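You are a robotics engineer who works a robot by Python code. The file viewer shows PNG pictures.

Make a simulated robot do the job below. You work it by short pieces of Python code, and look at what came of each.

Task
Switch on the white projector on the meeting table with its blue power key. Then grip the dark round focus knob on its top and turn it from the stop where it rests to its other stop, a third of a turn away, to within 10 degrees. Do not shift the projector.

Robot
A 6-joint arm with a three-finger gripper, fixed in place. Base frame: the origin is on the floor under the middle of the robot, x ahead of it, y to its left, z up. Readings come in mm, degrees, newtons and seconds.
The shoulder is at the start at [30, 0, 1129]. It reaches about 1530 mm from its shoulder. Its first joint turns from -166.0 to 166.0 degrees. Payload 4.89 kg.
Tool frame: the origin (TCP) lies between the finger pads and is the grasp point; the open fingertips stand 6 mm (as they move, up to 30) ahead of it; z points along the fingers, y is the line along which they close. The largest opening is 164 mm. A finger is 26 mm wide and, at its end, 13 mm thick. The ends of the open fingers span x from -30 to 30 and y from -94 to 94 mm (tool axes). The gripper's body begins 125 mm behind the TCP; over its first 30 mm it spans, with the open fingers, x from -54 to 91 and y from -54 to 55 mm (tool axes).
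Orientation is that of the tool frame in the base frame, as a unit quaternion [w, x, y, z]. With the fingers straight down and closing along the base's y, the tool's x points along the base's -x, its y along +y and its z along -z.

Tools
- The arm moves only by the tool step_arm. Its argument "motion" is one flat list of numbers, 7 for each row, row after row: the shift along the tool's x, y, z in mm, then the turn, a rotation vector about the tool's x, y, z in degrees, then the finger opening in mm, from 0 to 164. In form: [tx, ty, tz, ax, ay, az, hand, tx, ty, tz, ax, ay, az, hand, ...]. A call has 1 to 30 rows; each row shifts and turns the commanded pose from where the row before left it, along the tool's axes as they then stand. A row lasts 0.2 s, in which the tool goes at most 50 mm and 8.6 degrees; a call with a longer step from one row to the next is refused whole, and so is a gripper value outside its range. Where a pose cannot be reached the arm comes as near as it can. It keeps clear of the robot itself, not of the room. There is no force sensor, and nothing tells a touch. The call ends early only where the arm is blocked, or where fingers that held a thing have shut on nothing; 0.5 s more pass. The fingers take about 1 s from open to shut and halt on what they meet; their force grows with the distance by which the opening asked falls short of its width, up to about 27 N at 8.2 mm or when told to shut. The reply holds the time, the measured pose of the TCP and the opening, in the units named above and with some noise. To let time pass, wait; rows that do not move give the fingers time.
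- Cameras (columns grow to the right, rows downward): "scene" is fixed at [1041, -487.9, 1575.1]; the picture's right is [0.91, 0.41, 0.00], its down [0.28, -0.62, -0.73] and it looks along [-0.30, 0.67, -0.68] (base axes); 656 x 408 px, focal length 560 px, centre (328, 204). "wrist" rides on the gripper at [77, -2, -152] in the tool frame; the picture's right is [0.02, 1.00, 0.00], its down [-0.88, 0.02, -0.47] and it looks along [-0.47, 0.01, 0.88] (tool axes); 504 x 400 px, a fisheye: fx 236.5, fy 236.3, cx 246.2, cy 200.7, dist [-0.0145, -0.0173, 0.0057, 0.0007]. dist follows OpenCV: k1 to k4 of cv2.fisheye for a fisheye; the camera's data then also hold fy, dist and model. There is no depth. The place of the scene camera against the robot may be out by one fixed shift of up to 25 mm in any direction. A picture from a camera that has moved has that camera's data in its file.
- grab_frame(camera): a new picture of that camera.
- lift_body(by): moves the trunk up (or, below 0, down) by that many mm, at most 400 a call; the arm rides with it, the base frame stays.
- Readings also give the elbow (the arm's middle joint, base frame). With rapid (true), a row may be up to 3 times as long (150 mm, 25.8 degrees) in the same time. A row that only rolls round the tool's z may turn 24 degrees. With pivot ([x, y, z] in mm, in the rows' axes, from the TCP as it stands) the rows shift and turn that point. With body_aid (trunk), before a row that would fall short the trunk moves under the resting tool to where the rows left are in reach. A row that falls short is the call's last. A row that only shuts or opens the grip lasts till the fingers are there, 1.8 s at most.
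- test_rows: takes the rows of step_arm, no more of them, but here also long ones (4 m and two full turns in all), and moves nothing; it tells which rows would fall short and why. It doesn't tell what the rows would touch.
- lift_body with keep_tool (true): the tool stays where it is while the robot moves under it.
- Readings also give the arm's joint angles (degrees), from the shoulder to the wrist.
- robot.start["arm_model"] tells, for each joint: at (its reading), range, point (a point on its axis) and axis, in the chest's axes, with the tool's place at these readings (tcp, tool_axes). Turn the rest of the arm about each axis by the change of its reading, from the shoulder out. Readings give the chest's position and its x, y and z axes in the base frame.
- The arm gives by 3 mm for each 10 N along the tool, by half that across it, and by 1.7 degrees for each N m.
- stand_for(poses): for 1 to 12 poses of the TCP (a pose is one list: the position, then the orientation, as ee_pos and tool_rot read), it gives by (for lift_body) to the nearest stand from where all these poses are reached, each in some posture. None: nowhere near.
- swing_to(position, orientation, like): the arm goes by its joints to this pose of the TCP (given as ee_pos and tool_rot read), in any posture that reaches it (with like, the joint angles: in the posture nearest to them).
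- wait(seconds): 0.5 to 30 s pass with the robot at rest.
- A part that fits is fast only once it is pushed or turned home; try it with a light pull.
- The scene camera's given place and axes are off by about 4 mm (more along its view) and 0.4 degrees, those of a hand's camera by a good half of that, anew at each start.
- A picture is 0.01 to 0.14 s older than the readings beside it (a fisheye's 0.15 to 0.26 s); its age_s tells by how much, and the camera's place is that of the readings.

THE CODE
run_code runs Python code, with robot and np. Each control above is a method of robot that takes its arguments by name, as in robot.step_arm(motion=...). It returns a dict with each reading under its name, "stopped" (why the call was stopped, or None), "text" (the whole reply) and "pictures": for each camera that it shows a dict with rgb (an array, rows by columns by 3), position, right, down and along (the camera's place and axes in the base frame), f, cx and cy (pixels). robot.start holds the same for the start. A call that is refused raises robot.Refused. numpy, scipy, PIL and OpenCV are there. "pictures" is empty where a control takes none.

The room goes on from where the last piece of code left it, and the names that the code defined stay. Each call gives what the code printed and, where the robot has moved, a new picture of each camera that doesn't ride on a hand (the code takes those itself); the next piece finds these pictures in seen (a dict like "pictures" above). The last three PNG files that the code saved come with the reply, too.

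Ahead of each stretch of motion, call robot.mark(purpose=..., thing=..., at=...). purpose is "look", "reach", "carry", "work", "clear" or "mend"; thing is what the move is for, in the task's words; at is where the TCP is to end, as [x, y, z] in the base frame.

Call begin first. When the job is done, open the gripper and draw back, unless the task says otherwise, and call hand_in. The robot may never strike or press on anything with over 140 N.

Request:
begin()

```text
The code runs in /workdir/runs/start0.
t: 0.0
ee_pos: [612.3, -283.9, 1026.8]
tool_rot: [0.0, 0.0, 1.0, 0.0]
opening: 163.6
joint angles: [26.1, 14.8, 0.0, 133.6, 0.0, 90.0, -26.1]
elbow: [168.0, -65.3, 1703.4]
trunk travel left (down, up): [-176.0, 214.0]
chest position: [0.3, -0.2, 1129.0]
chest axes: [[1.0, 0.0004, 0.0], [-0.0004, 1.0, 0.0], [0.0, 0.0, 1.0]]
at 0 s; pictures: scene
```

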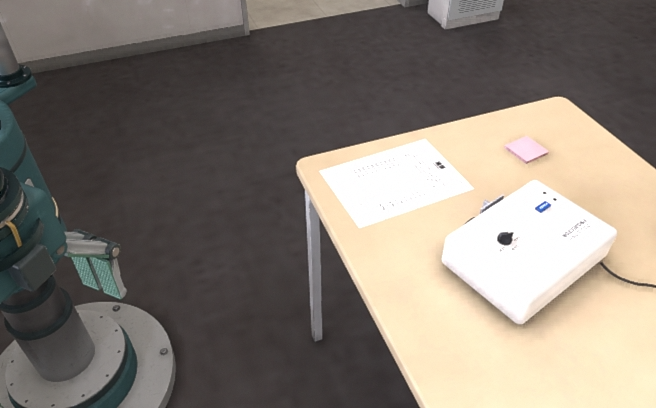

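```python
from PIL import Image
import cv2, json
print({k:(v if k!='pictures' else list(v)) for k,v in robot.start.items()})
s=robot.grab_frame(camera='scene')['pictures']['scene']
w=robot.grab_frame(camera='wrist')['pictures']['wrist']
print({k:v for k,v in s.items() if k!='rgb'})
print({k:v for k,v in w.items() if k!='rgb'})
Image.fromarray(s['rgb'][160:340,425:635]).resize((1260,1080),Image.BICUBIC).save('a.png')
Image.fromarray(w['rgb']).resize((1008,800),Image.BICUBIC).save('b.png')
```

```text
{'stopped': None, 'text': 't: 0.0\nee_pos: [612.3, -283.9, 1026.8]\ntool_rot: [0.0, 0.0, 1.0, 0.0]\nopening: 163.6\njoint angles: [26.1, 14.8, 0.0, 133.6, 0.0, 90.0, -26.1]\nelbow: [168.0, -65.3, 1703.4]\ntrunk travel left (down, up): [-176.0, 214.0]\nchest position: [0.3, -0.2, 1129.0]\nchest axes: [[1.0, 0.0004, 0.0], [-0.0004, 1.0, 0.0], [0.0, 0.0, 1.0]]', 't': 0.0, 'ee_pos': [612.3, -283.9, 1026.8], 'tool_rot': [0.0, 0.0, 1.0, 0.0], 'opening': 163.6, 'joint angles': [26.1, 14.8, 0.0, 133.6, 0.0, 90.0, -26.1], 'elbow': [168.0, -65.3, 1703.4], 'trunk travel left (down, up)': [-176.0, 214.0], 'chest position': [0.3, -0.2, 1129.0], 'chest axes': [[1.0, 0.0004, 0.0], [-0.0004, 1.0, 0.0], [0.0, 0.0, 1.0]], 'pictures': ['scene', 'wrist'], 'arm_model': {'at': [26.07, 14.78, 0.0, 133.58, 0.0, 89.99, -26.09], 'range': [[-164.0, 164.0], [-52.0, 84.0], [0.0, 0.0], [28.0, 167.0], [-164.0, 164.0], [-115.0, 115.0], [-172.0, 172.0]], 'point': [[30.0, 0.0, -178.0], [30.0, 0.0, 0.0], [70.8, -19.9, 172.0], [165.8, -66.4, 573.2], [521.9, -240.6, 196.0], [611.7, -284.6, 196.0], [611.7, -284.6, 131.0]], 'axis': [[0.0, 0.0, -1.0], [0.0, 0.0, 0.0], [0.0, 0.0, 0.0], [0.0, 0.0, 0.0], [0.8983, -0.4394, 0.0], [0.4394, 0.8983, -0.0001], [0.0, -0.0001, -1.0]], 'slides': [False, False, False, False, False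, False, False], 'tcp': [611.7, -284.6, -101.0], 'tool_axes': [[-1.0, -0.0004, 0.0], [-0.0004, 1.0, -0.0001], [0.0, -0.0001, -1.0]]}}
{'position': array([1041. , -487.9, 1575.1]), 'right': array([0.9131, 0.4077, 0.    ]), 'down': array([ 0.2788, -0.6245, -0.7295]), 'along': array([-0.2974,  0.6661, -0.684 ]), 'f': 560.5, 'cx': 328.0, 'cy': 204.0, 'age_s': 0.072}
{'position': array([ 534.7, -284.8, 1179.6]), 'right': array([-2.380e-02,  9.997e-01,  4.000e-04]), 'down': array([0.8811, 0.0209, 0.4725]), 'along': array([ 0.4723,  0.0116, -0.8813]), 'f': 236.5, 'cx': 246.2, 'cy': 200.7, 'fy': 236.3, 'dist': array([-0.0145, -0.0173,  0.0057,  0.0007]), 'model': 'fisheye', 'age_s': 0.169}
at 0 s; pictures: a.png, b.png
```

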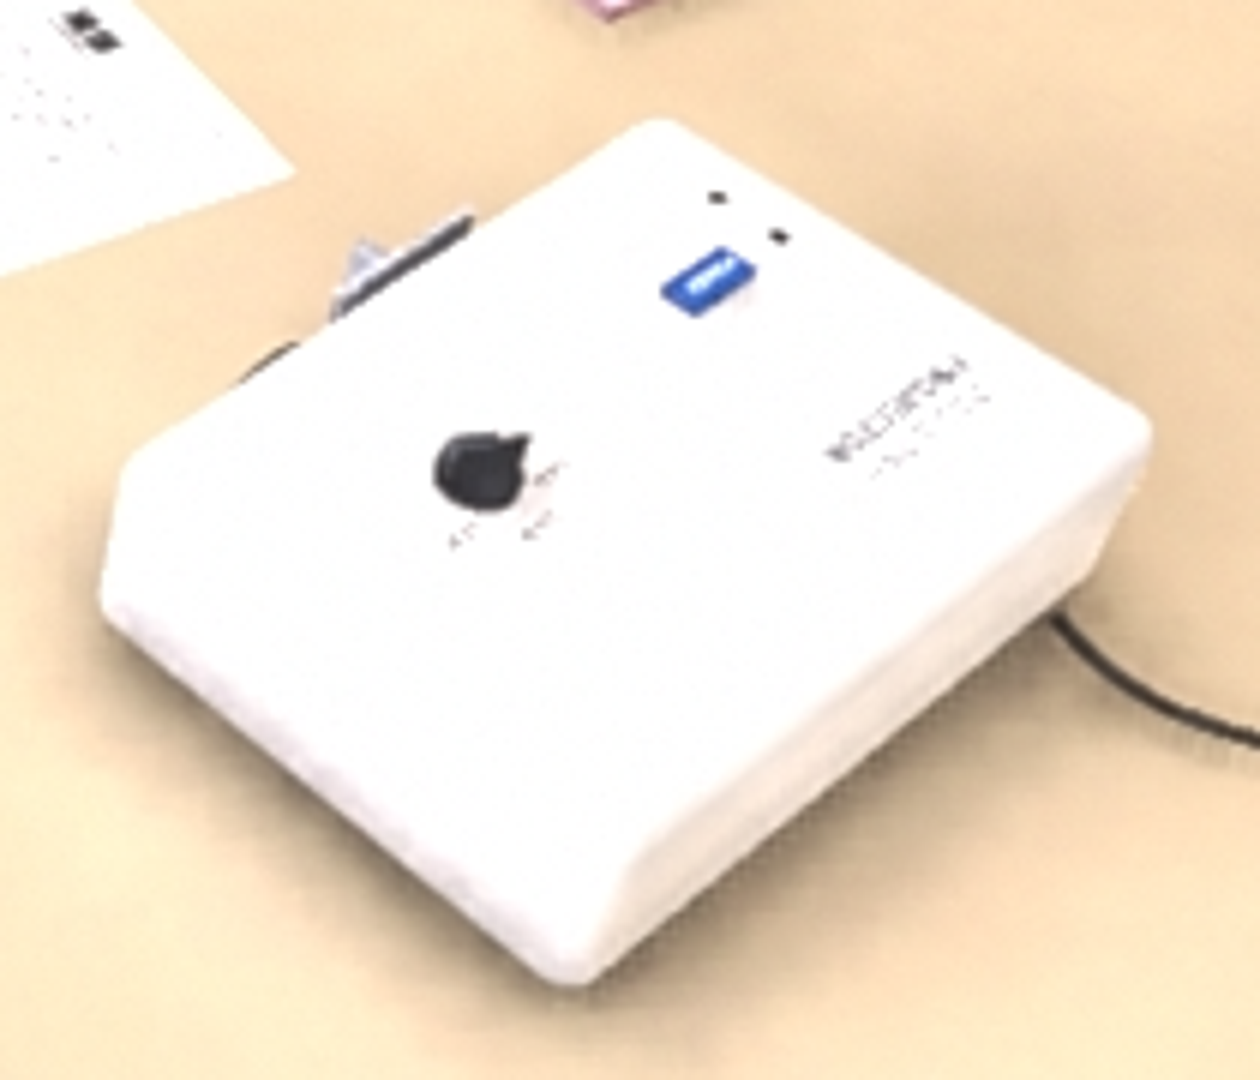

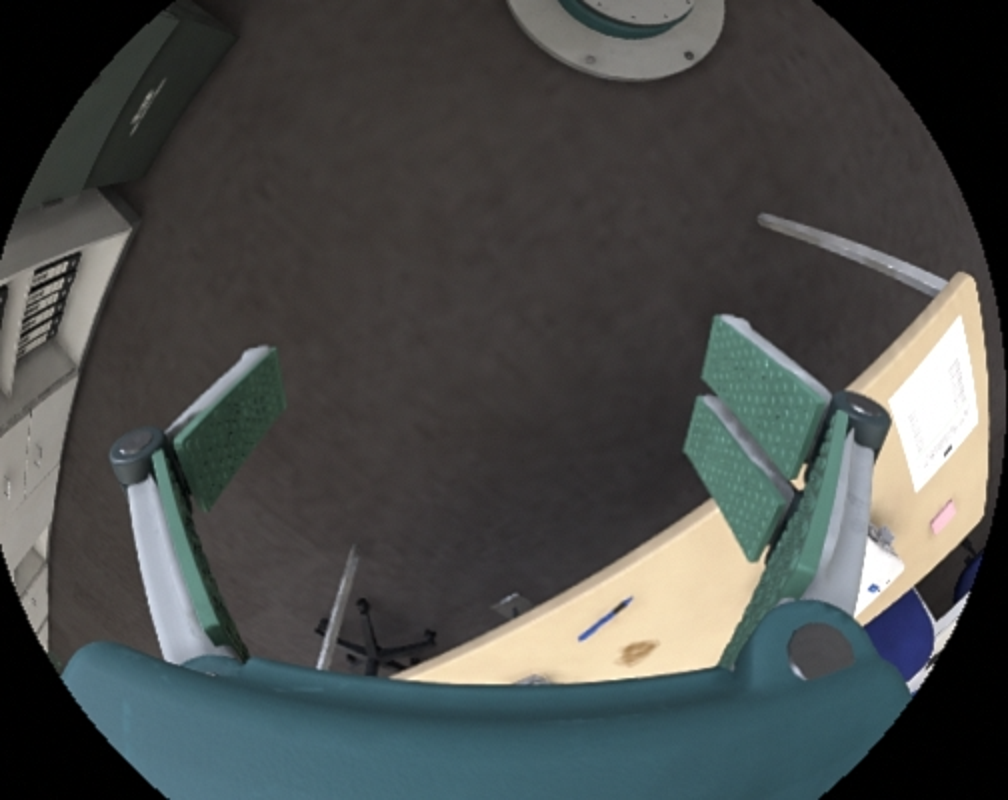

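```python
from scipy.spatial.transform import Rotation as Rot
def ray(c,u,v):
    if c.get('model')=='fisheye':
        x=(u-c['cx'])/c['f']; y=(v-c['cy'])/c['fy']
        td=np.hypot(x,y); k=c['dist']; t=td
        for _ in range(30):
            g=t*(1+k[0]*t**2+k[1]*t**4+k[2]*t**6+k[3]*t**8)-td
            dg=1+3*k[0]*t**2+5*k[1]*t**4+7*k[2]*t**6+9*k[3]*t**8
            t-=g/dg
        d=np.array([np.sin(t)*x/max(td,1e-9),np.sin(t)*y/max(td,1e-9),np.cos(t)])
    else:
        d=np.array([(u-c['cx'])/c['f'],(v-c['cy'])/c['f'],1.])
    D=d[0]*np.array(c['right'])+d[1]*np.array(c['down'])+d[2]*np.array(c['along'])
    return np.array(c['position'],float),D/np.linalg.norm(D)
def proj(c,P):
    d=np.array(P,float)-c['position']
    x,y,z=d@c['right'],d@c['down'],d@c['along']
    if c.get('model')=='fisheye':
        r=np.hypot(x,y); t=np.arctan2(r,z);k=c['dist']
        td=t*(1+k[0]*t**2+k[1]*t**4+k[2]*t**6+k[3]*t**8)
        return np.array([c['cx']+c['f']*td*x/r,c['cy']+c['fy']*td*y/r])
    return np.array([c['cx']+c['f']*x/z,c['cy']+c['f']*y/z])
def tri(rs):
    A=np.zeros((3,3));b=np.zeros(3)
    for p,d in rs:
        M=np.eye(3)-np.outer(d,d);A+=M;b+=M@p
    X=np.linalg.solve(A,b)
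    return X,[round(float(np.linalg.norm(np.cross(X-p,d))),1) for p,d in rs]
def onz(c,u,v,z):
    p,d=ray(c,u,v);return p+d*(z-p[2])/d[2]
def crop(c,u0,v0,u1,v1,k,name):
    Image.fromarray(np.clip(c['rgb'][v0:v1,u0:u1],0,255).astype(np.uint8)).resize(((u1-u0)*k,(v1-v0)*k),Image.BICUBIC).save(name)
def avg(cam,n=6):
    fr=[robot.grab_frame(camera=cam)['pictures'][cam] for _ in range(n)]
    c=dict(fr[-1]); c['rgb']=np.mean([f['rgb'].astype(float) for f in fr],0)
    for k in ['position','right','down','along']: c[k]=np.mean([f[k] for f in fr],0)
    return c
np.set_printoptions(precision=2,suppress=True)
s0=avg('scene');w0=avg('wrist')
for n,a,b in [('key',(425+708/6-.5,160+281/6-.5),(436.5,293.5)),('pink',(527,149),(471,258)),('paperBL',(359,227),(445,202)),('paperTL',(319.5,171),(480,158)),('paperBR',(473.5,188),(458,245.5)),('leg',(317,340),(381,109))]:
    print(n,*tri([ray(s0,*a),ray(w0,*b)]))
crop(w0,400,130,504,330,5,'b.png')
crop(s0,480,180,570,270,12,'a.png')
```

```text
key [1099.52  423.41  813.3 ] [1.8, 1.8]
pink [1039.9   718.83  728.65] [0.8, 0.8]
paperBL [762.4  295.78 736.77] [4.0, 4.0]
paperTL [608.46 430.67 733.82] [3.2, 3.2]
paperBR [952.38 528.12 724.88] [2.4, 2.4]
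leg [579.83 460.32 -21.15] [7.9, 7.9]
at 0 s; pictures: b.png, a.png
```

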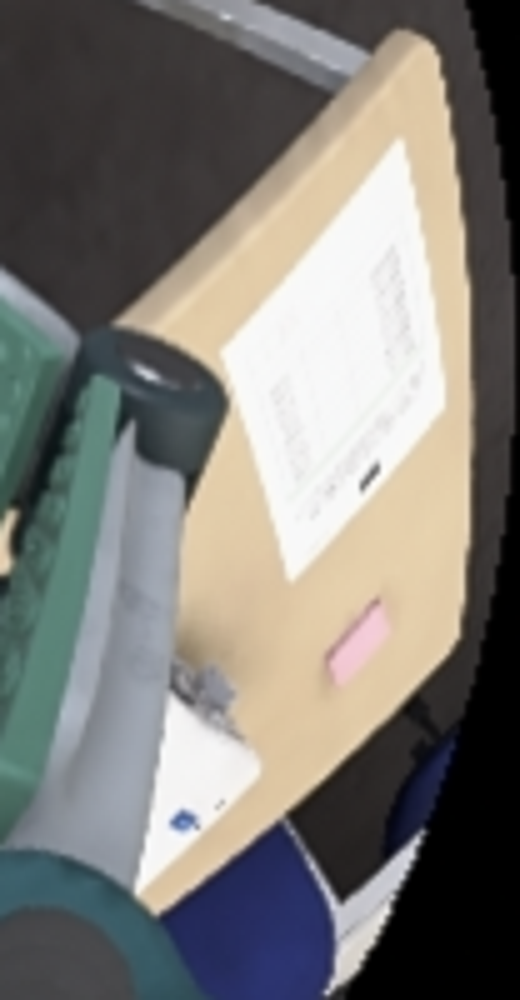

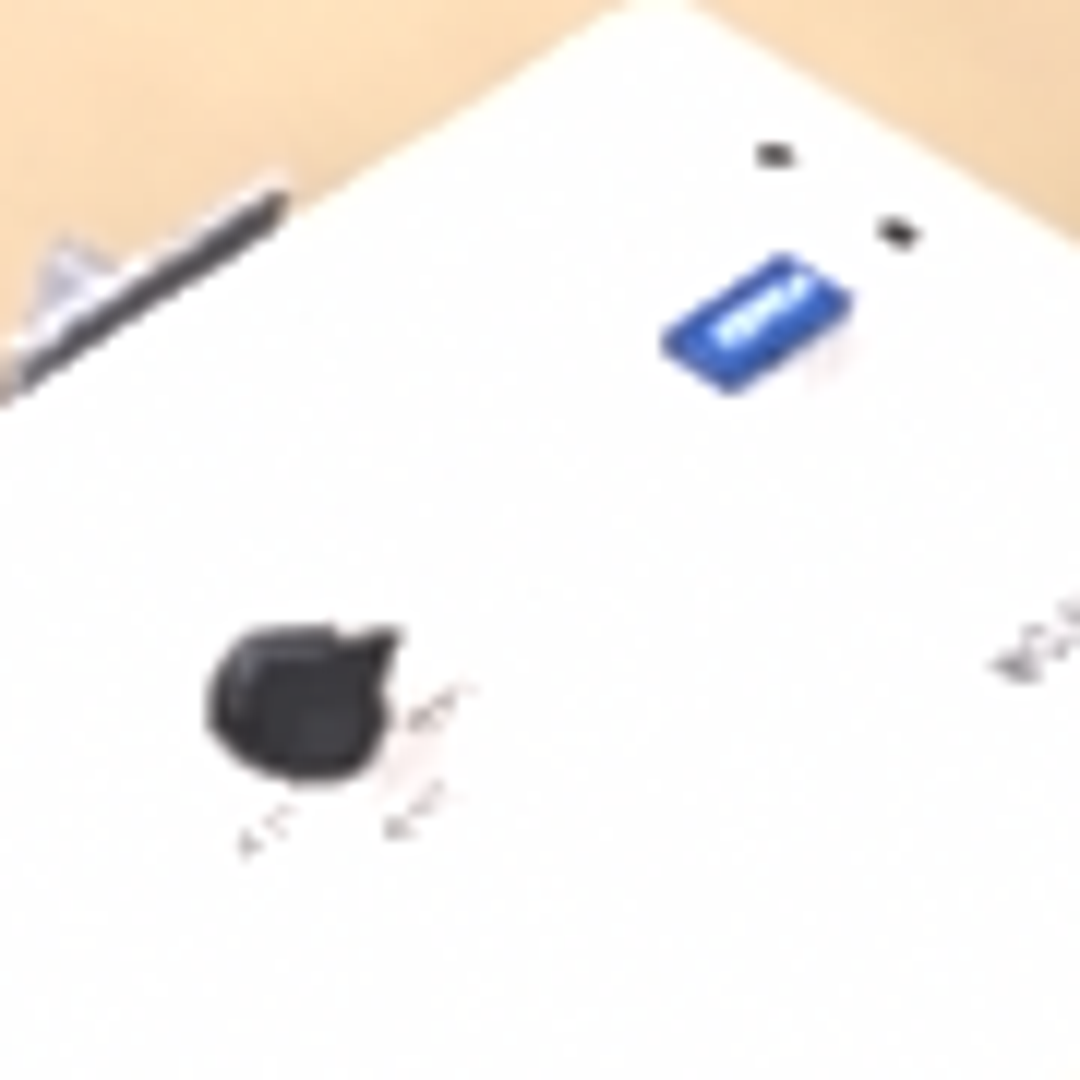

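```python
def cp(x,y,u0=480,v0=180,k=12): return (u0+x/k-.5,v0+y/k-.5)
for n,p,z in [('k1',(662,342),817),('k2',(785,255),817),('k3',(853,298),817),('k4',(730,394),817),('knob',(305,700),830),('ptr',(400,630),830),('led1',(773,154),815),('led2',(897,233),815),('kl',(208,700),825),('kr',(388,715),825),('t1',(432,710),815),('t2',(413,815),815),('t3',(262,830),815)]:
    print(n,onz(s0,*cp(*p),z))
for p in [(660,112),(1160,420),(640,850),(125,465)]:
    print(onz(s0,*cp(*p,425,160,6),815))
print(robot.stand_for(poses=[[1100,423,830,0,0,1,0],[1050,300,830,0,0,1,0]]))
```

```text
k1 [1086.39  405.24  817.  ]
k2 [1101.62  434.96  817.  ]
k3 [1113.41  428.81  817.  ]
k4 [1098.45  397.22  817.  ]
knob [1048.82  286.94  830.  ]
ptr [1059.24  307.78  830.  ]
led1 [1096.17  462.38  815.  ]
led2 [1118.03  450.56  815.  ]
kl [1035.3   286.08  825.  ]
kr [1061.08  294.14  825.  ]
t1 [1067.37  308.42  815.  ]
t2 [1068.79  284.98  815.  ]
t3 [1048.37  272.49  815.  ]
[1071.57  499.76  815.  ]
[1239.66  411.38  815.  ]
[1117.82  173.87  815.  ]
[947.06 259.37 815.  ]
{'stopped': None, 'text': 'by: 0.0', 'by': 0.0, 'pictures': {}}
at 0 s; pictures: scene
```

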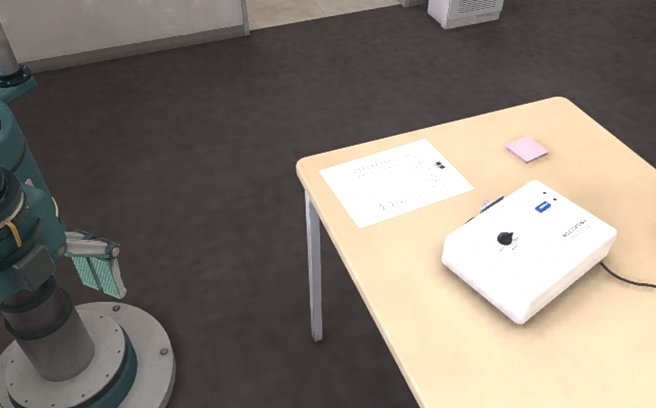

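```python
def q2R(q): return Rot.from_quat([q[1],q[2],q[3],q[0]])
R0=q2R([0,0,1,0])
def yawR(a): return Rot.from_euler('z',a,degrees=True)*R0
cmd={'p':np.array([612.3,-283.9,1026.8]),'R':R0,'h':164.}
def plan(p,R,h=None,n=None,vmax=45,wmax=7.5,ease=True,start=None):
    st=start or cmd
    p=np.array(p,float); p0,Ra,h0=st['p'],st['R'],st['h']; h=h0 if h is None else h
    rv=(Ra.inv()*R).as_rotvec()
    L=np.linalg.norm(p-p0);A=np.degrees(np.linalg.norm(rv))
    if n is None: n=max(2,int(np.ceil(max(L/vmax,A/wmax)*(1.5 if ease else 1))))
    t=np.arange(n+1)/n; s=3*t**2-2*t**3 if ease else t
    rows=[]
    for i in range(n):
        Ri=Ra*Rot.from_rotvec(rv*s[i]); ds=s[i+1]-s[i]
        rows.append(list(Ri.inv().apply((p-p0)*ds))+list(np.degrees(rv*ds))+[h0+(h-h0)*t[i+1]])
    return rows,{'p':p,'R':R,'h':h}
def flat(rows): return [float(x) for r in rows for x in r]
def run(rows,end,**k):
    r=robot.step_arm(motion=flat(rows),**k); cmd.update(end)
    print(r['text']); print('stopped',r['stopped'],'cmd',cmd['p'],'roterr',np.degrees((q2R(r['tool_rot'])*cmd['R'].inv()).as_rotvec()))
    return r
rows,end=plan([1050,330,950],yawR(63),h=110)
print(len(rows),robot.test_rows(motion=flat(rows))['text'])
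robot.mark(purpose='reach',thing='blue power key',at=[1050,330,950])
r=run(rows,end)
w1=avg('wrist')
crop(w1,0,0,504,400,3,'a.png')
```

```text
26 every row is in reach
t: 6.0
ee_pos: [1050.2, 328.0, 950.5]
tool_rot: [0.003, -0.521, 0.853, 0.001]
opening: 108.9
joint angles: [-17.9, 53.4, 0.0, 115.4, 0.1, 89.8, -45.1]
elbow: [482.8, 147.6, 1477.8]
joints allow a turn about the tool's z of: [210.0, -120.0]
trunk travel left (down, up): [-176.0, 214.0]
chest position: [0.4, -0.2, 1128.9]
chest axes: [[1.0, 0.0, -0.0001], [0.0, 1.0, 0.0], [0.0001, 0.0, 1.0]]
stopped None cmd [1050.  330.  950.] roterr [ 0.28 -0.23 -0.17]
at 6 s; pictures: scene, a.png
```

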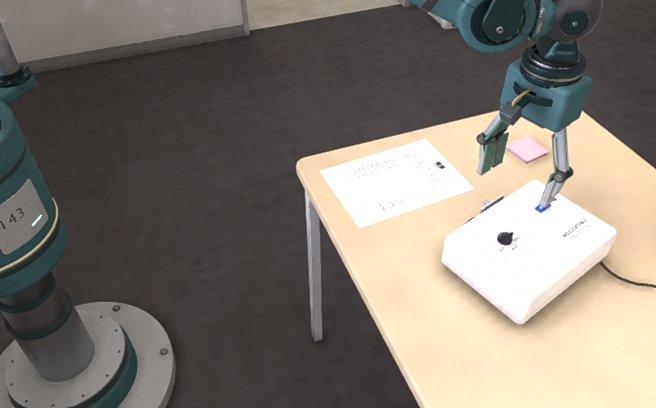

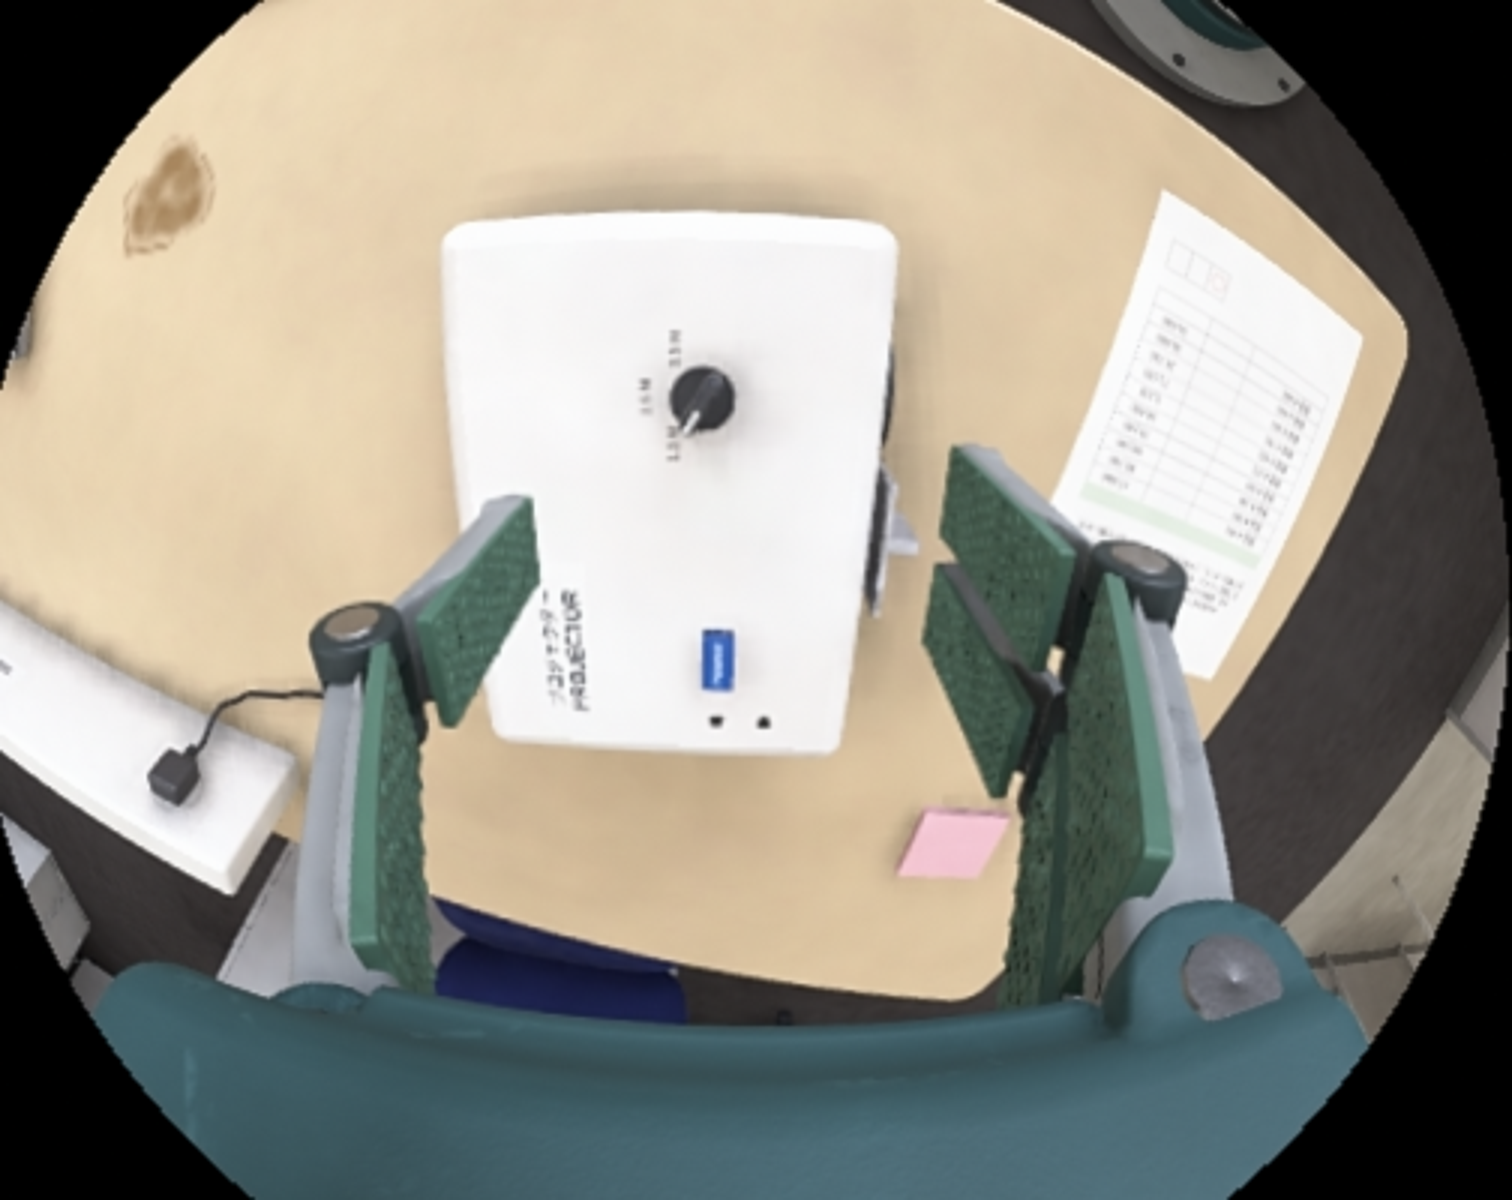

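```python
w1=avg('wrist',12)
crop(w1,205,102,265,162,16,'a.png')
crop(w1,215,198,275,258,16,'b.png')
s1=avg('scene')
crop(s1,460,90,600,260,7,'c.png')
print({k:v for k,v in w1.items() if k!='rgb'})
def blob(c,u,v,r=4,thr=None):
    g=c['rgb'].mean(2); u=int(round(u));v=int(round(v))
    p=g[v-r:v+r+1,u-r:u+r+1]; wgt=np.clip(np.median(p)-p-8,0,None)
    yy,xx=np.mgrid[v-r:v+r+1,u-r:u+r+1]
    return (wgt*xx).sum()/wgt.sum(),(wgt*yy).sum()/wgt.sum()
def bluec(c,u,v,r=16):
    u=int(round(u));v=int(round(v))
    p=c['rgb'][v-r:v+r+1,u-r:u+r+1].astype(np.float32); k=8
    P=cv2.resize(p,None,fx=k,fy=k,interpolation=cv2.INTER_CUBIC)
    m=((P[...,0]<150)&(P[...,2]-P[...,0]>20)).astype(np.uint8)
    cs,_=cv2.findContours(m,cv2.RETR_EXTERNAL,cv2.CHAIN_APPROX_NONE)
    cc=cv2.convexHull(max(cs,key=cv2.contourArea));M=cv2.moments(cc)
    return (M['m10']/M['m00']+.5)/k-.5+u-r,(M['m01']/M['m00']+.5)/k-.5+v-r
obs={'led1':[(s0,blob(s0,*cp(773,154))),(w1,blob(w1,254,240))],'led2':[(s0,blob(s0,*cp(897,233))),(w1,blob(w1,238,240))],'key':[(s0,bluec(s0,542.5,206.5)),(w1,bluec(w1,239,220))]}
for n,o in obs.items(): print(n,[np.array(x[1]) for x in o],*tri([ray(c,*p) for c,p in o]))
```

```text
{'position': array([1016. ,  260.4, 1101.6]), 'right': array([-0.9 ,  0.44, -0.  ]), 'down': array([0.38, 0.79, 0.48]), 'along': array([ 0.21,  0.43, -0.88]), 'f': 236.5, 'cx': 246.2, 'cy': 200.7, 'fy': 236.3, 'dist': array([-0.01, -0.02,  0.01,  0.  ]), 'model': 'fisheye', 'age_s': 0.189}
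led1 [array([544.11, 192.49]), array([254.12, 240.48])] [1099.54  464.32  815.98] [3.6, 3.6]
led2 [array([554.37, 198.94]), array([238.3 , 239.91])] [1120.89  452.68  816.19] [3.4, 3.4]
key [array([542.57, 206.52]), array([238.85, 219.55])] [1103.2   420.6   815.68] [3.7, 3.7]
at 6 s; pictures: a.png, b.png, c.png
```

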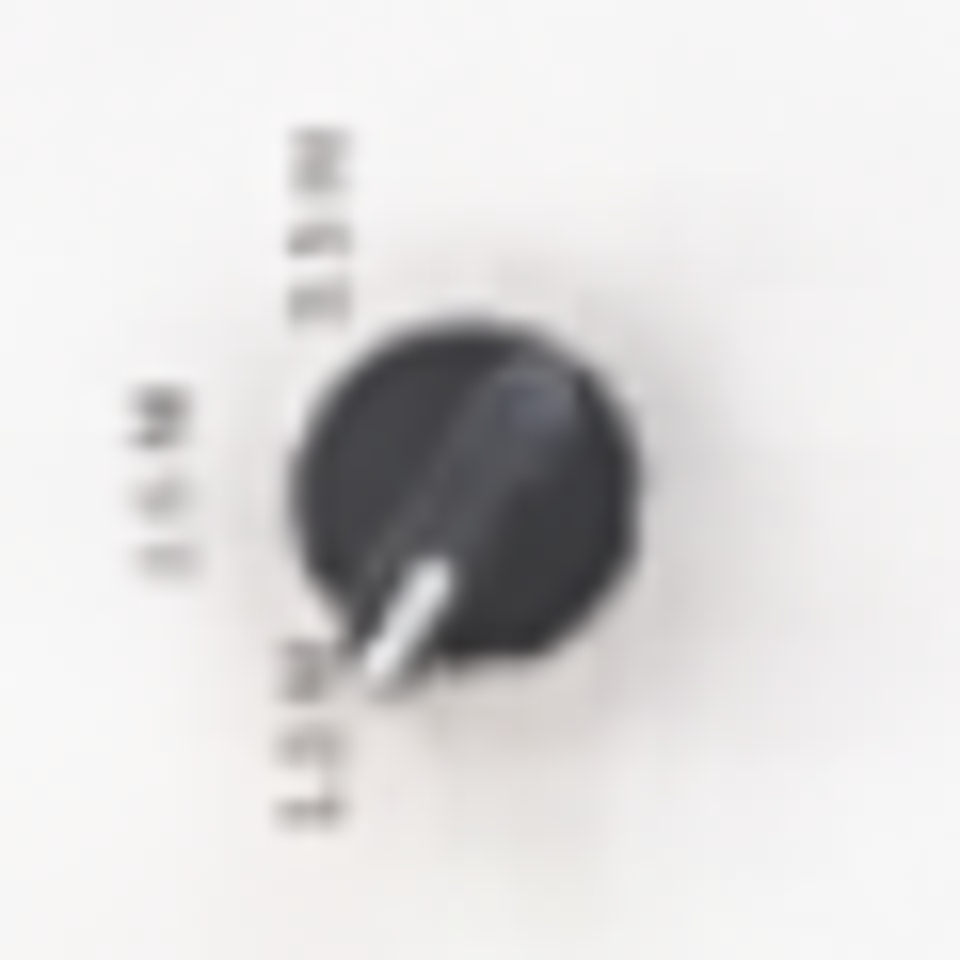

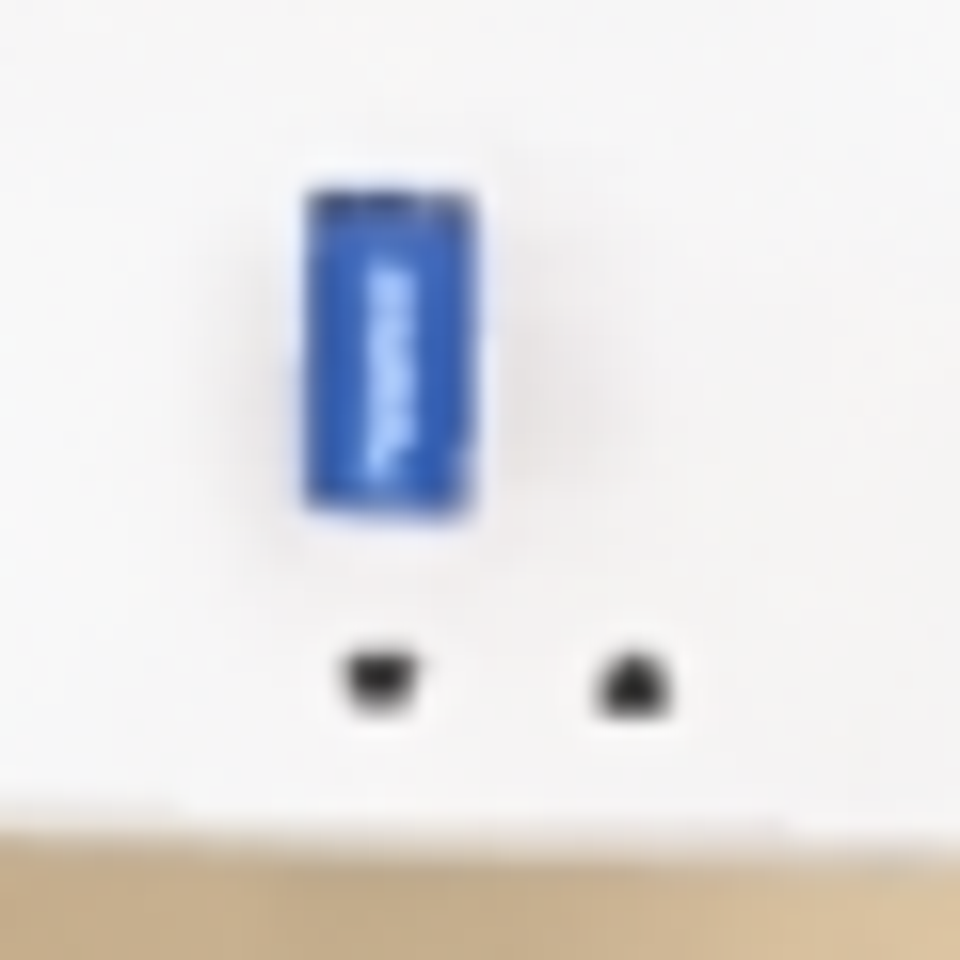

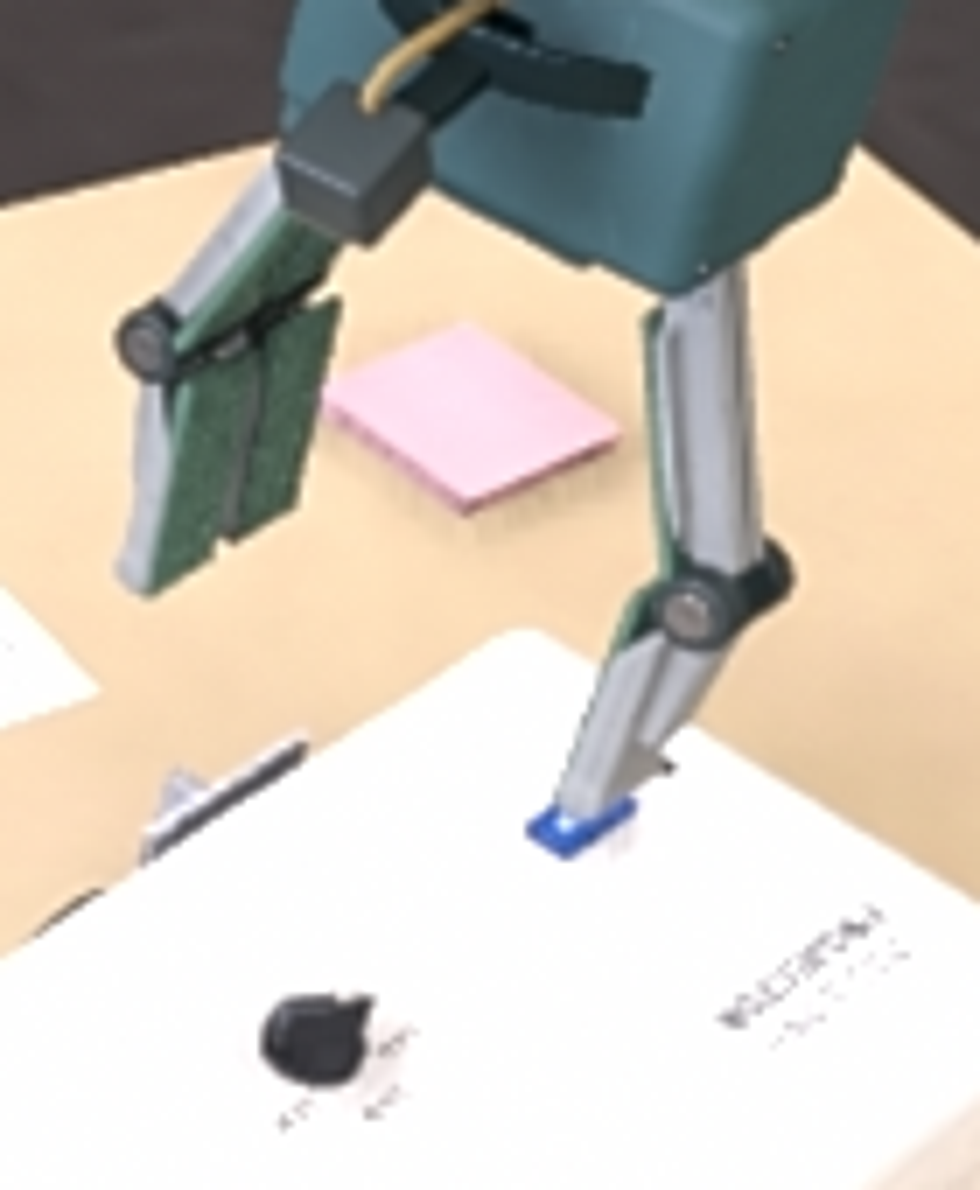

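```python
rows,end=plan([1086,385,885],yawR(63),h=0,n=6)
robot.mark(purpose='reach',thing='blue power key',at=[1086,385,885])
r=run(rows,end)
w2=avg('wrist',12); s2=avg('scene')
crop(w2,0,0,504,400,3,'a.png')
crop(w2,200,150,290,250,11,'b.png')
crop(s2,480,120,620,260,7,'c.png')
```

```text
t: 7.7
ee_pos: [1087.1, 386.0, 886.0]
tool_rot: [-0.001, -0.521, 0.853, 0.0]
opening: 0.0
joint angles: [-20.0, 62.2, 0.0, 114.0, 0.0, 90.1, -42.9]
elbow: [522.7, 178.3, 1407.2]
joints allow a turn about the tool's z of: [210.0, -130.0]
trunk travel left (down, up): [-176.0, 214.0]
chest position: [0.2, -0.2, 1129.0]
chest axes: [[1.0, 0.0001, 0.0001], [-0.0001, 1.0, 0.0], [-0.0001, 0.0, 1.0]]
stopped None cmd [1086.  385.  885.] roterr [-0.06  0.1  -0.17]
at 8 s; pictures: scene, a.png, b.png, c.png
```

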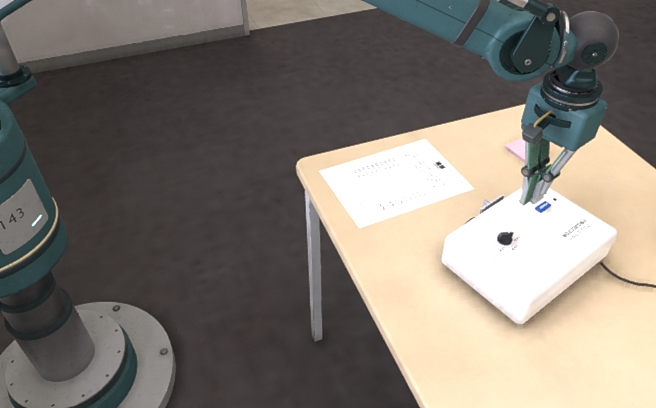

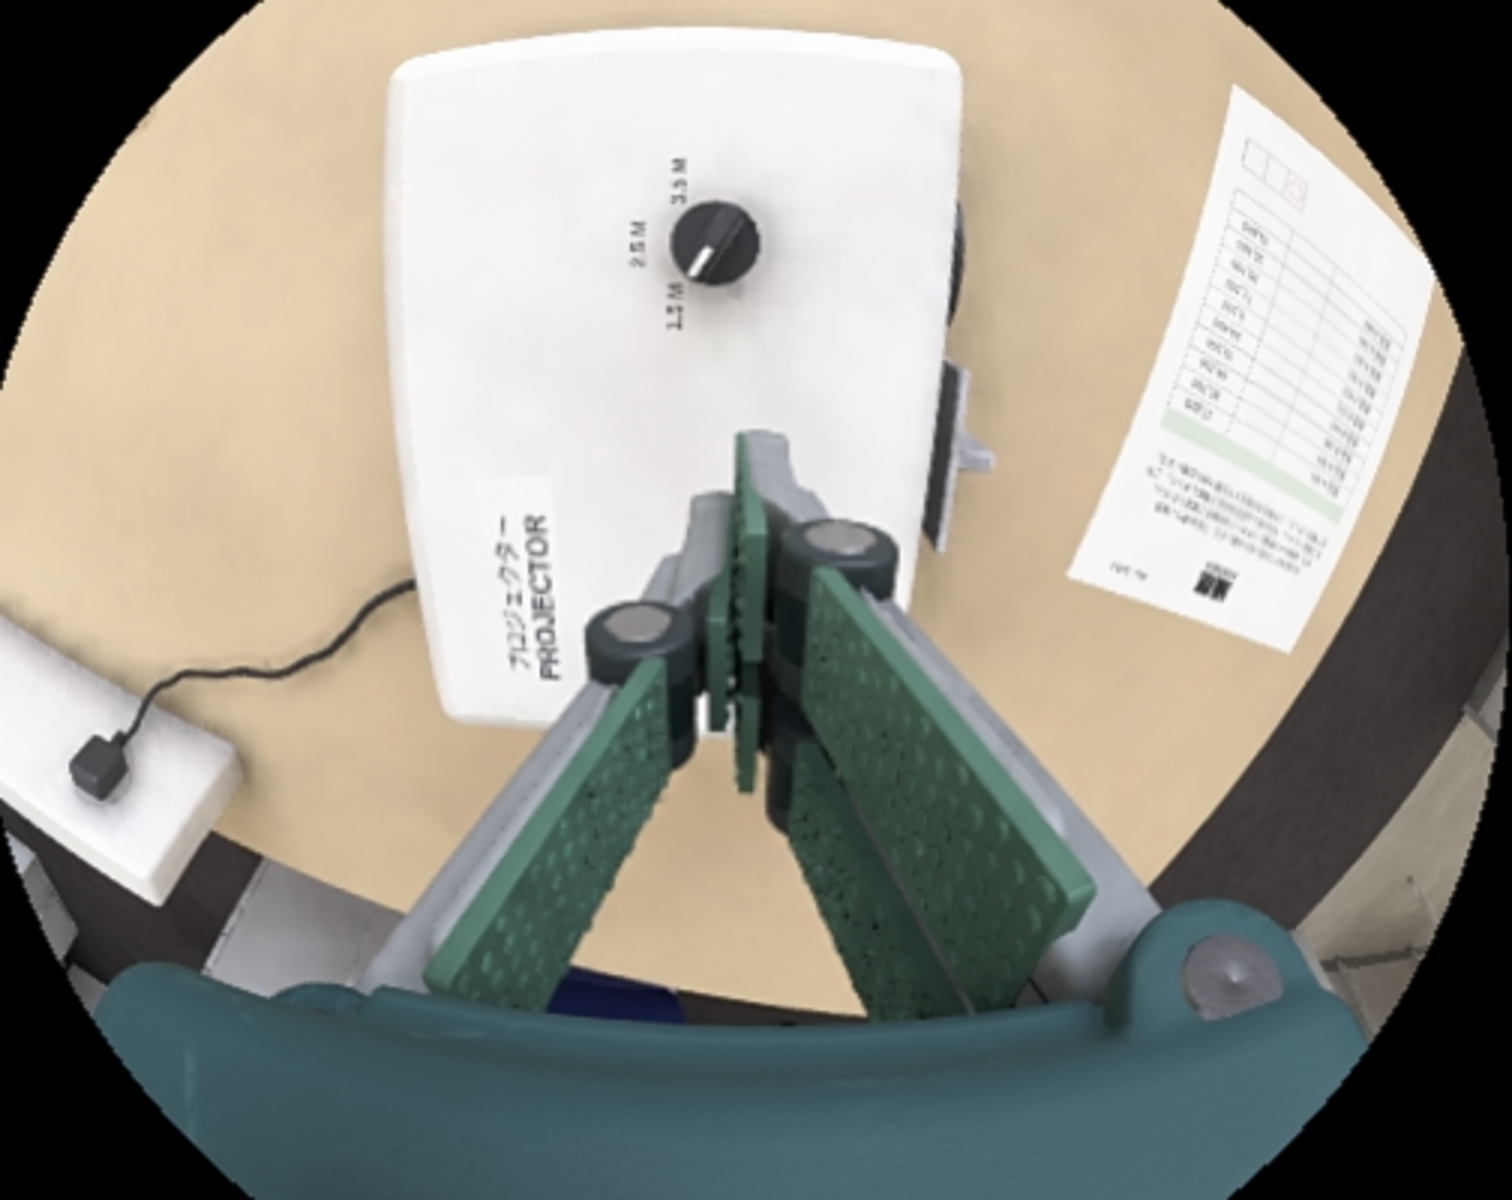

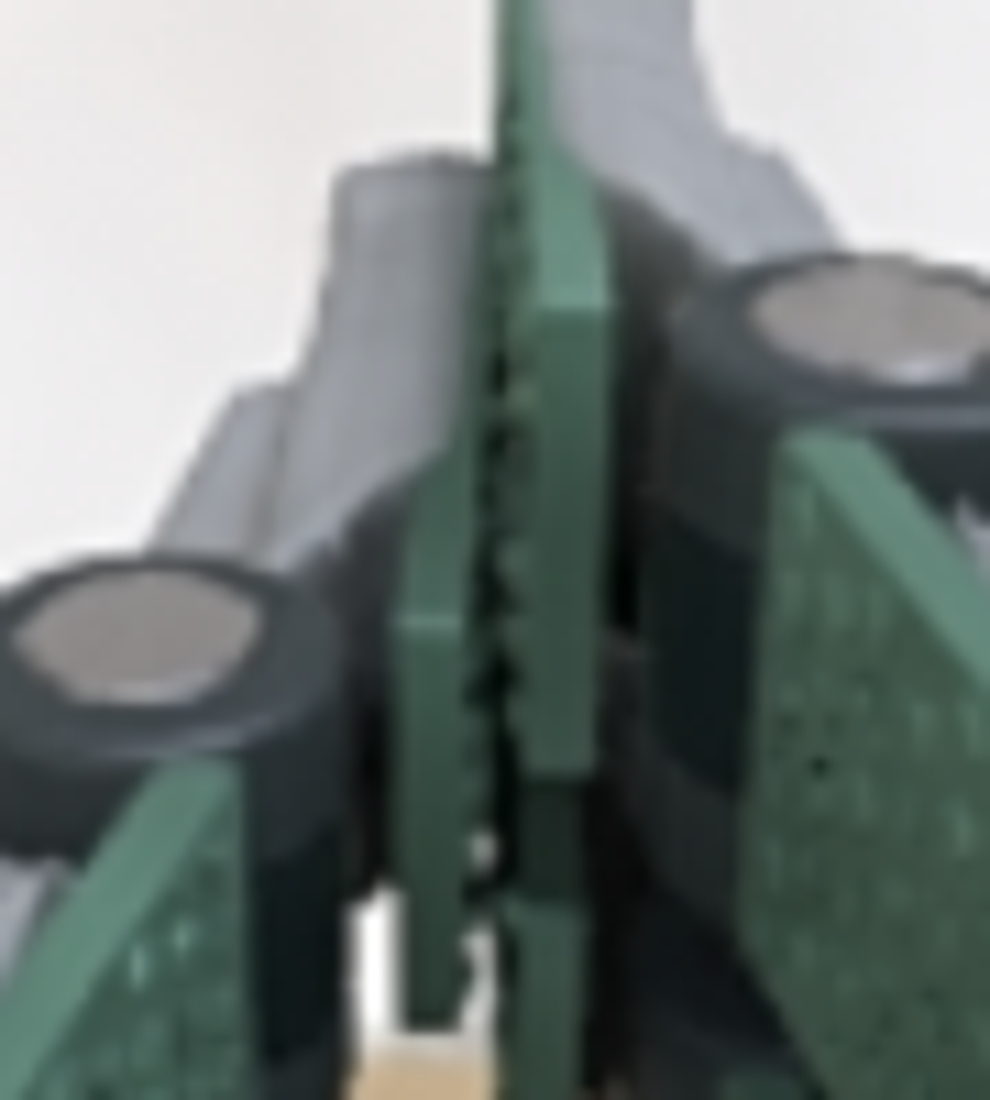

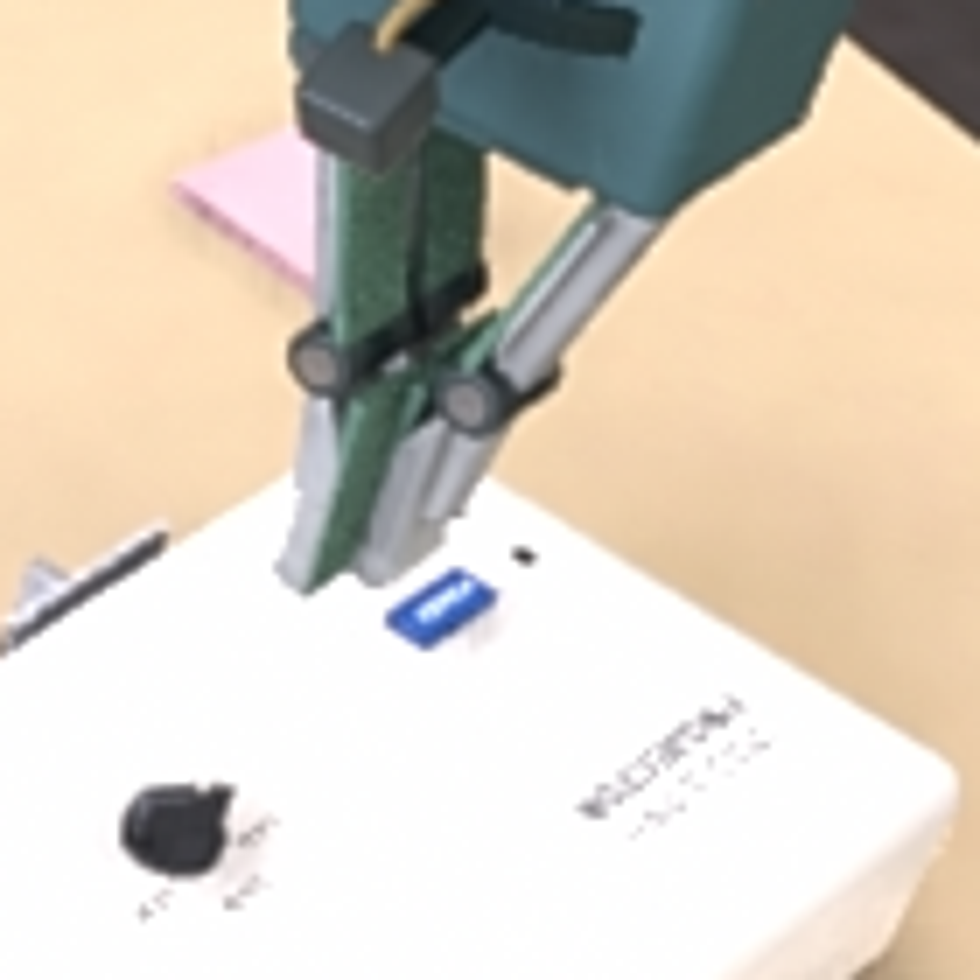

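```python
def projN(c,P):
    d=P-c['position']; x,y,z=d@c['right'],d@c['down'],d@c['along']
    if c.get('model')=='fisheye':
        r=np.hypot(x,y); t=np.arctan2(r,z);k=c['dist']
        td=t*(1+k[0]*t**2+k[1]*t**4+k[2]*t**6+k[3]*t**8)
        return c['cx']+c['f']*td*x/r,c['cy']+c['fy']*td*y/r
    return c['cx']+c['f']*x/z,c['cy']+c['f']*y/z
def rect(c,x0,y0,half,z,res=0.25):
    g=np.arange(-half,half,res)+res/2
    X,Y=np.meshgrid(x0+g,y0-g)
    u,v=projN(c,np.stack([X,Y,np.full_like(X,z)],-1))
    return cv2.remap(c['rgb'].astype(np.float32),u.astype(np.float32),v.astype(np.float32),cv2.INTER_CUBIC)
def match(ca,cb,u,v,hw,hh,z0=815):
    # patch around (u,v) in ca, matched in cb via plane z0 with shift
    uu,vv=np.meshgrid(np.arange(-hw,hw+.1,.5)+u,np.arange(-hh,hh+.1,.5)+v)
    P=np.array([onz(ca,a,b,z0) for a,b in zip(uu.ravel(),vv.ravel())]).reshape(*uu.shape,3)
    A=cv2.remap(cv2.GaussianBlur(ca['rgb'].mean(2).astype(np.float32),(0,0),.7),uu.astype(np.float32),vv.astype(np.float32),cv2.INTER_CUBIC)
    gb=cv2.GaussianBlur(cb['rgb'].mean(2).astype(np.float32),(0,0),.5)
    ub,vb=projN(cb,P);best=(-2,)
    for du in np.arange(-4,4,.1):
        for dv in np.arange(-6,6,.1):
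            B=cv2.remap(gb,(ub+du).astype(np.float32),(vb+dv).astype(np.float32),cv2.INTER_CUBIC)
            sc=np.corrcoef(A.ravel(),B.ravel())[0,1]
            if sc>best[0]:best=(sc,du,dv)
    pb=proj(cb,onz(ca,u,v,z0))+best[1:]
    return np.array(best),tri([ray(ca,u,v),ray(cb,*pb)])
for n,a in [('2.5',(212,81,5,10)),('3.5',(226,58,4,8)),('1.5',(224.5,104,4,8)),('proj',(180,205,7,21))]:
    print(n,match(w2,w1,*a))
print('ptr',match(w2,w1,233.7,86,4,5,z0=830))
crop(w2,208,50,268,110,16,'a.png')
im=np.hstack([rect(c,1054,296,40,820,0.16) for c in (w1,w2,s0)])
Image.fromarray(np.clip(im,0,255).astype(np.uint8)).save('b.png')
Rm=q2R(r['tool_rot']);pm=np.array(r['ee_pos'])
for n,a,b in [('tip+y',(480+310/7-.5,120+595/7-.5),(737/3-.5,432/3-.5)),('tip-y',(480+377/7-.5,120+590/7-.5),(692/3-.5,496/3-.5))]:
    X,e=tri([ray(s2,*a),ray(w2,*b)]);print(n,Rm.inv().apply(X-pm),e)
    for z in (24,27,30): print(z,Rm.inv().apply(onz(w2,*b,pm[2]-z)-pm),Rm.inv().apply(onz(s2,*a,pm[2]-z)-pm))
```

```text
2.5 (array([ 0.9,  0.1, -1.4]), (array([1078.77,  297.15,  807.17]), [0.1, 0.1]))
3.5 (array([ 0.97, -0.1 , -1.4 ]), (array([1056.93,  282.76,  808.  ]), [0.1, 0.1]))
1.5 (array([ 0.95, -0.1 , -1.2 ]), (array([1078.71,  323.13,  807.33]), [0.1, 0.1]))
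proj (array([ 0.88, -0.1 , -0.7 ]), (array([1177.21,  399.03,  805.73]), [0.2, 0.2]))
ptr (array([ 0.96,  0.3 , -0.6 ]), (array([1061.83,  311.67,  826.85]), [0.2, 0.2]))
tip+y [36.08  2.93 24.53] [4.3, 4.3]
24 [33.79 -0.68 24.06] [39.44  6.01 24.07]
27 [33.03 -0.68 27.06] [36.24  7.54 27.07]
30 [32.26 -0.68 30.05] [33.04  9.06 30.07]
tip-y [20.15 -7.82 23.22] [5.4, 5.4]
24 [ 16.19 -12.13  24.02] [23.95 -3.94 24.04]
27 [ 15.13 -12.32  27.01] [20.69 -2.46 27.03]
30 [ 14.06 -12.51  30.01] [17.43 -0.97 30.03]
at 8 s; pictures: a.png, b.png
```

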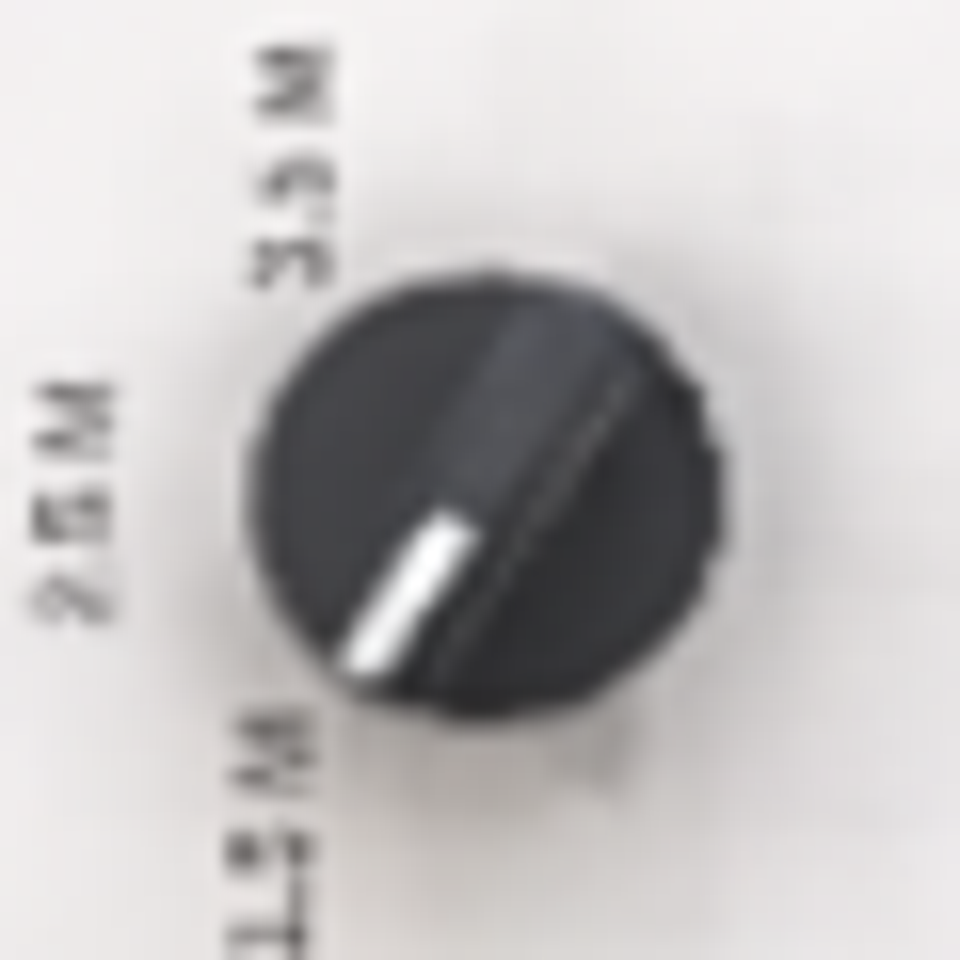

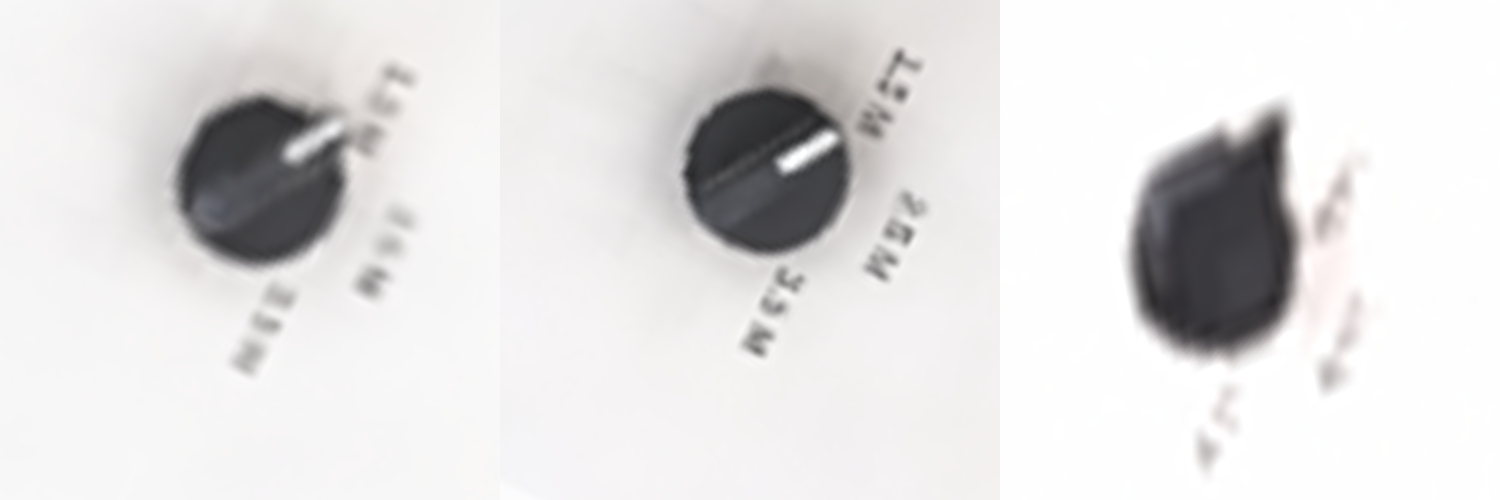

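```python
crop(s0,60,225,140,305,12,'a.png')
crop(s2,505,150,575,220,14,'b.png')
im=np.hstack([np.array(Image.fromarray(np.clip(c['rgb'][v:v+60,u:u+50],0,255).astype(np.uint8)).resize((500,600),Image.BICUBIC)) for c,u,v in [(w0,335,148),(w1,298,140),(w2,220,130)]])
im2=np.hstack([np.array(Image.fromarray(np.clip(c['rgb'][v:v+60,u:u+50],0,255).astype(np.uint8)).resize((500,600),Image.BICUBIC)) for c,u,v in [(w0,110,160),(w1,150,150),(w1,290,175)]])
Image.fromarray(np.vstack([im,im2])).save('c.png')
for z in (807,810,813): print(z,onz(w1,238.85+.1,219.55+.5,z))
```

```text
807 [1109.81  428.49  807.  ]
810 [1108.86  426.77  810.  ]
813 [1107.9   425.06  813.  ]
at 8 s; pictures: a.png, b.png, c.png
```

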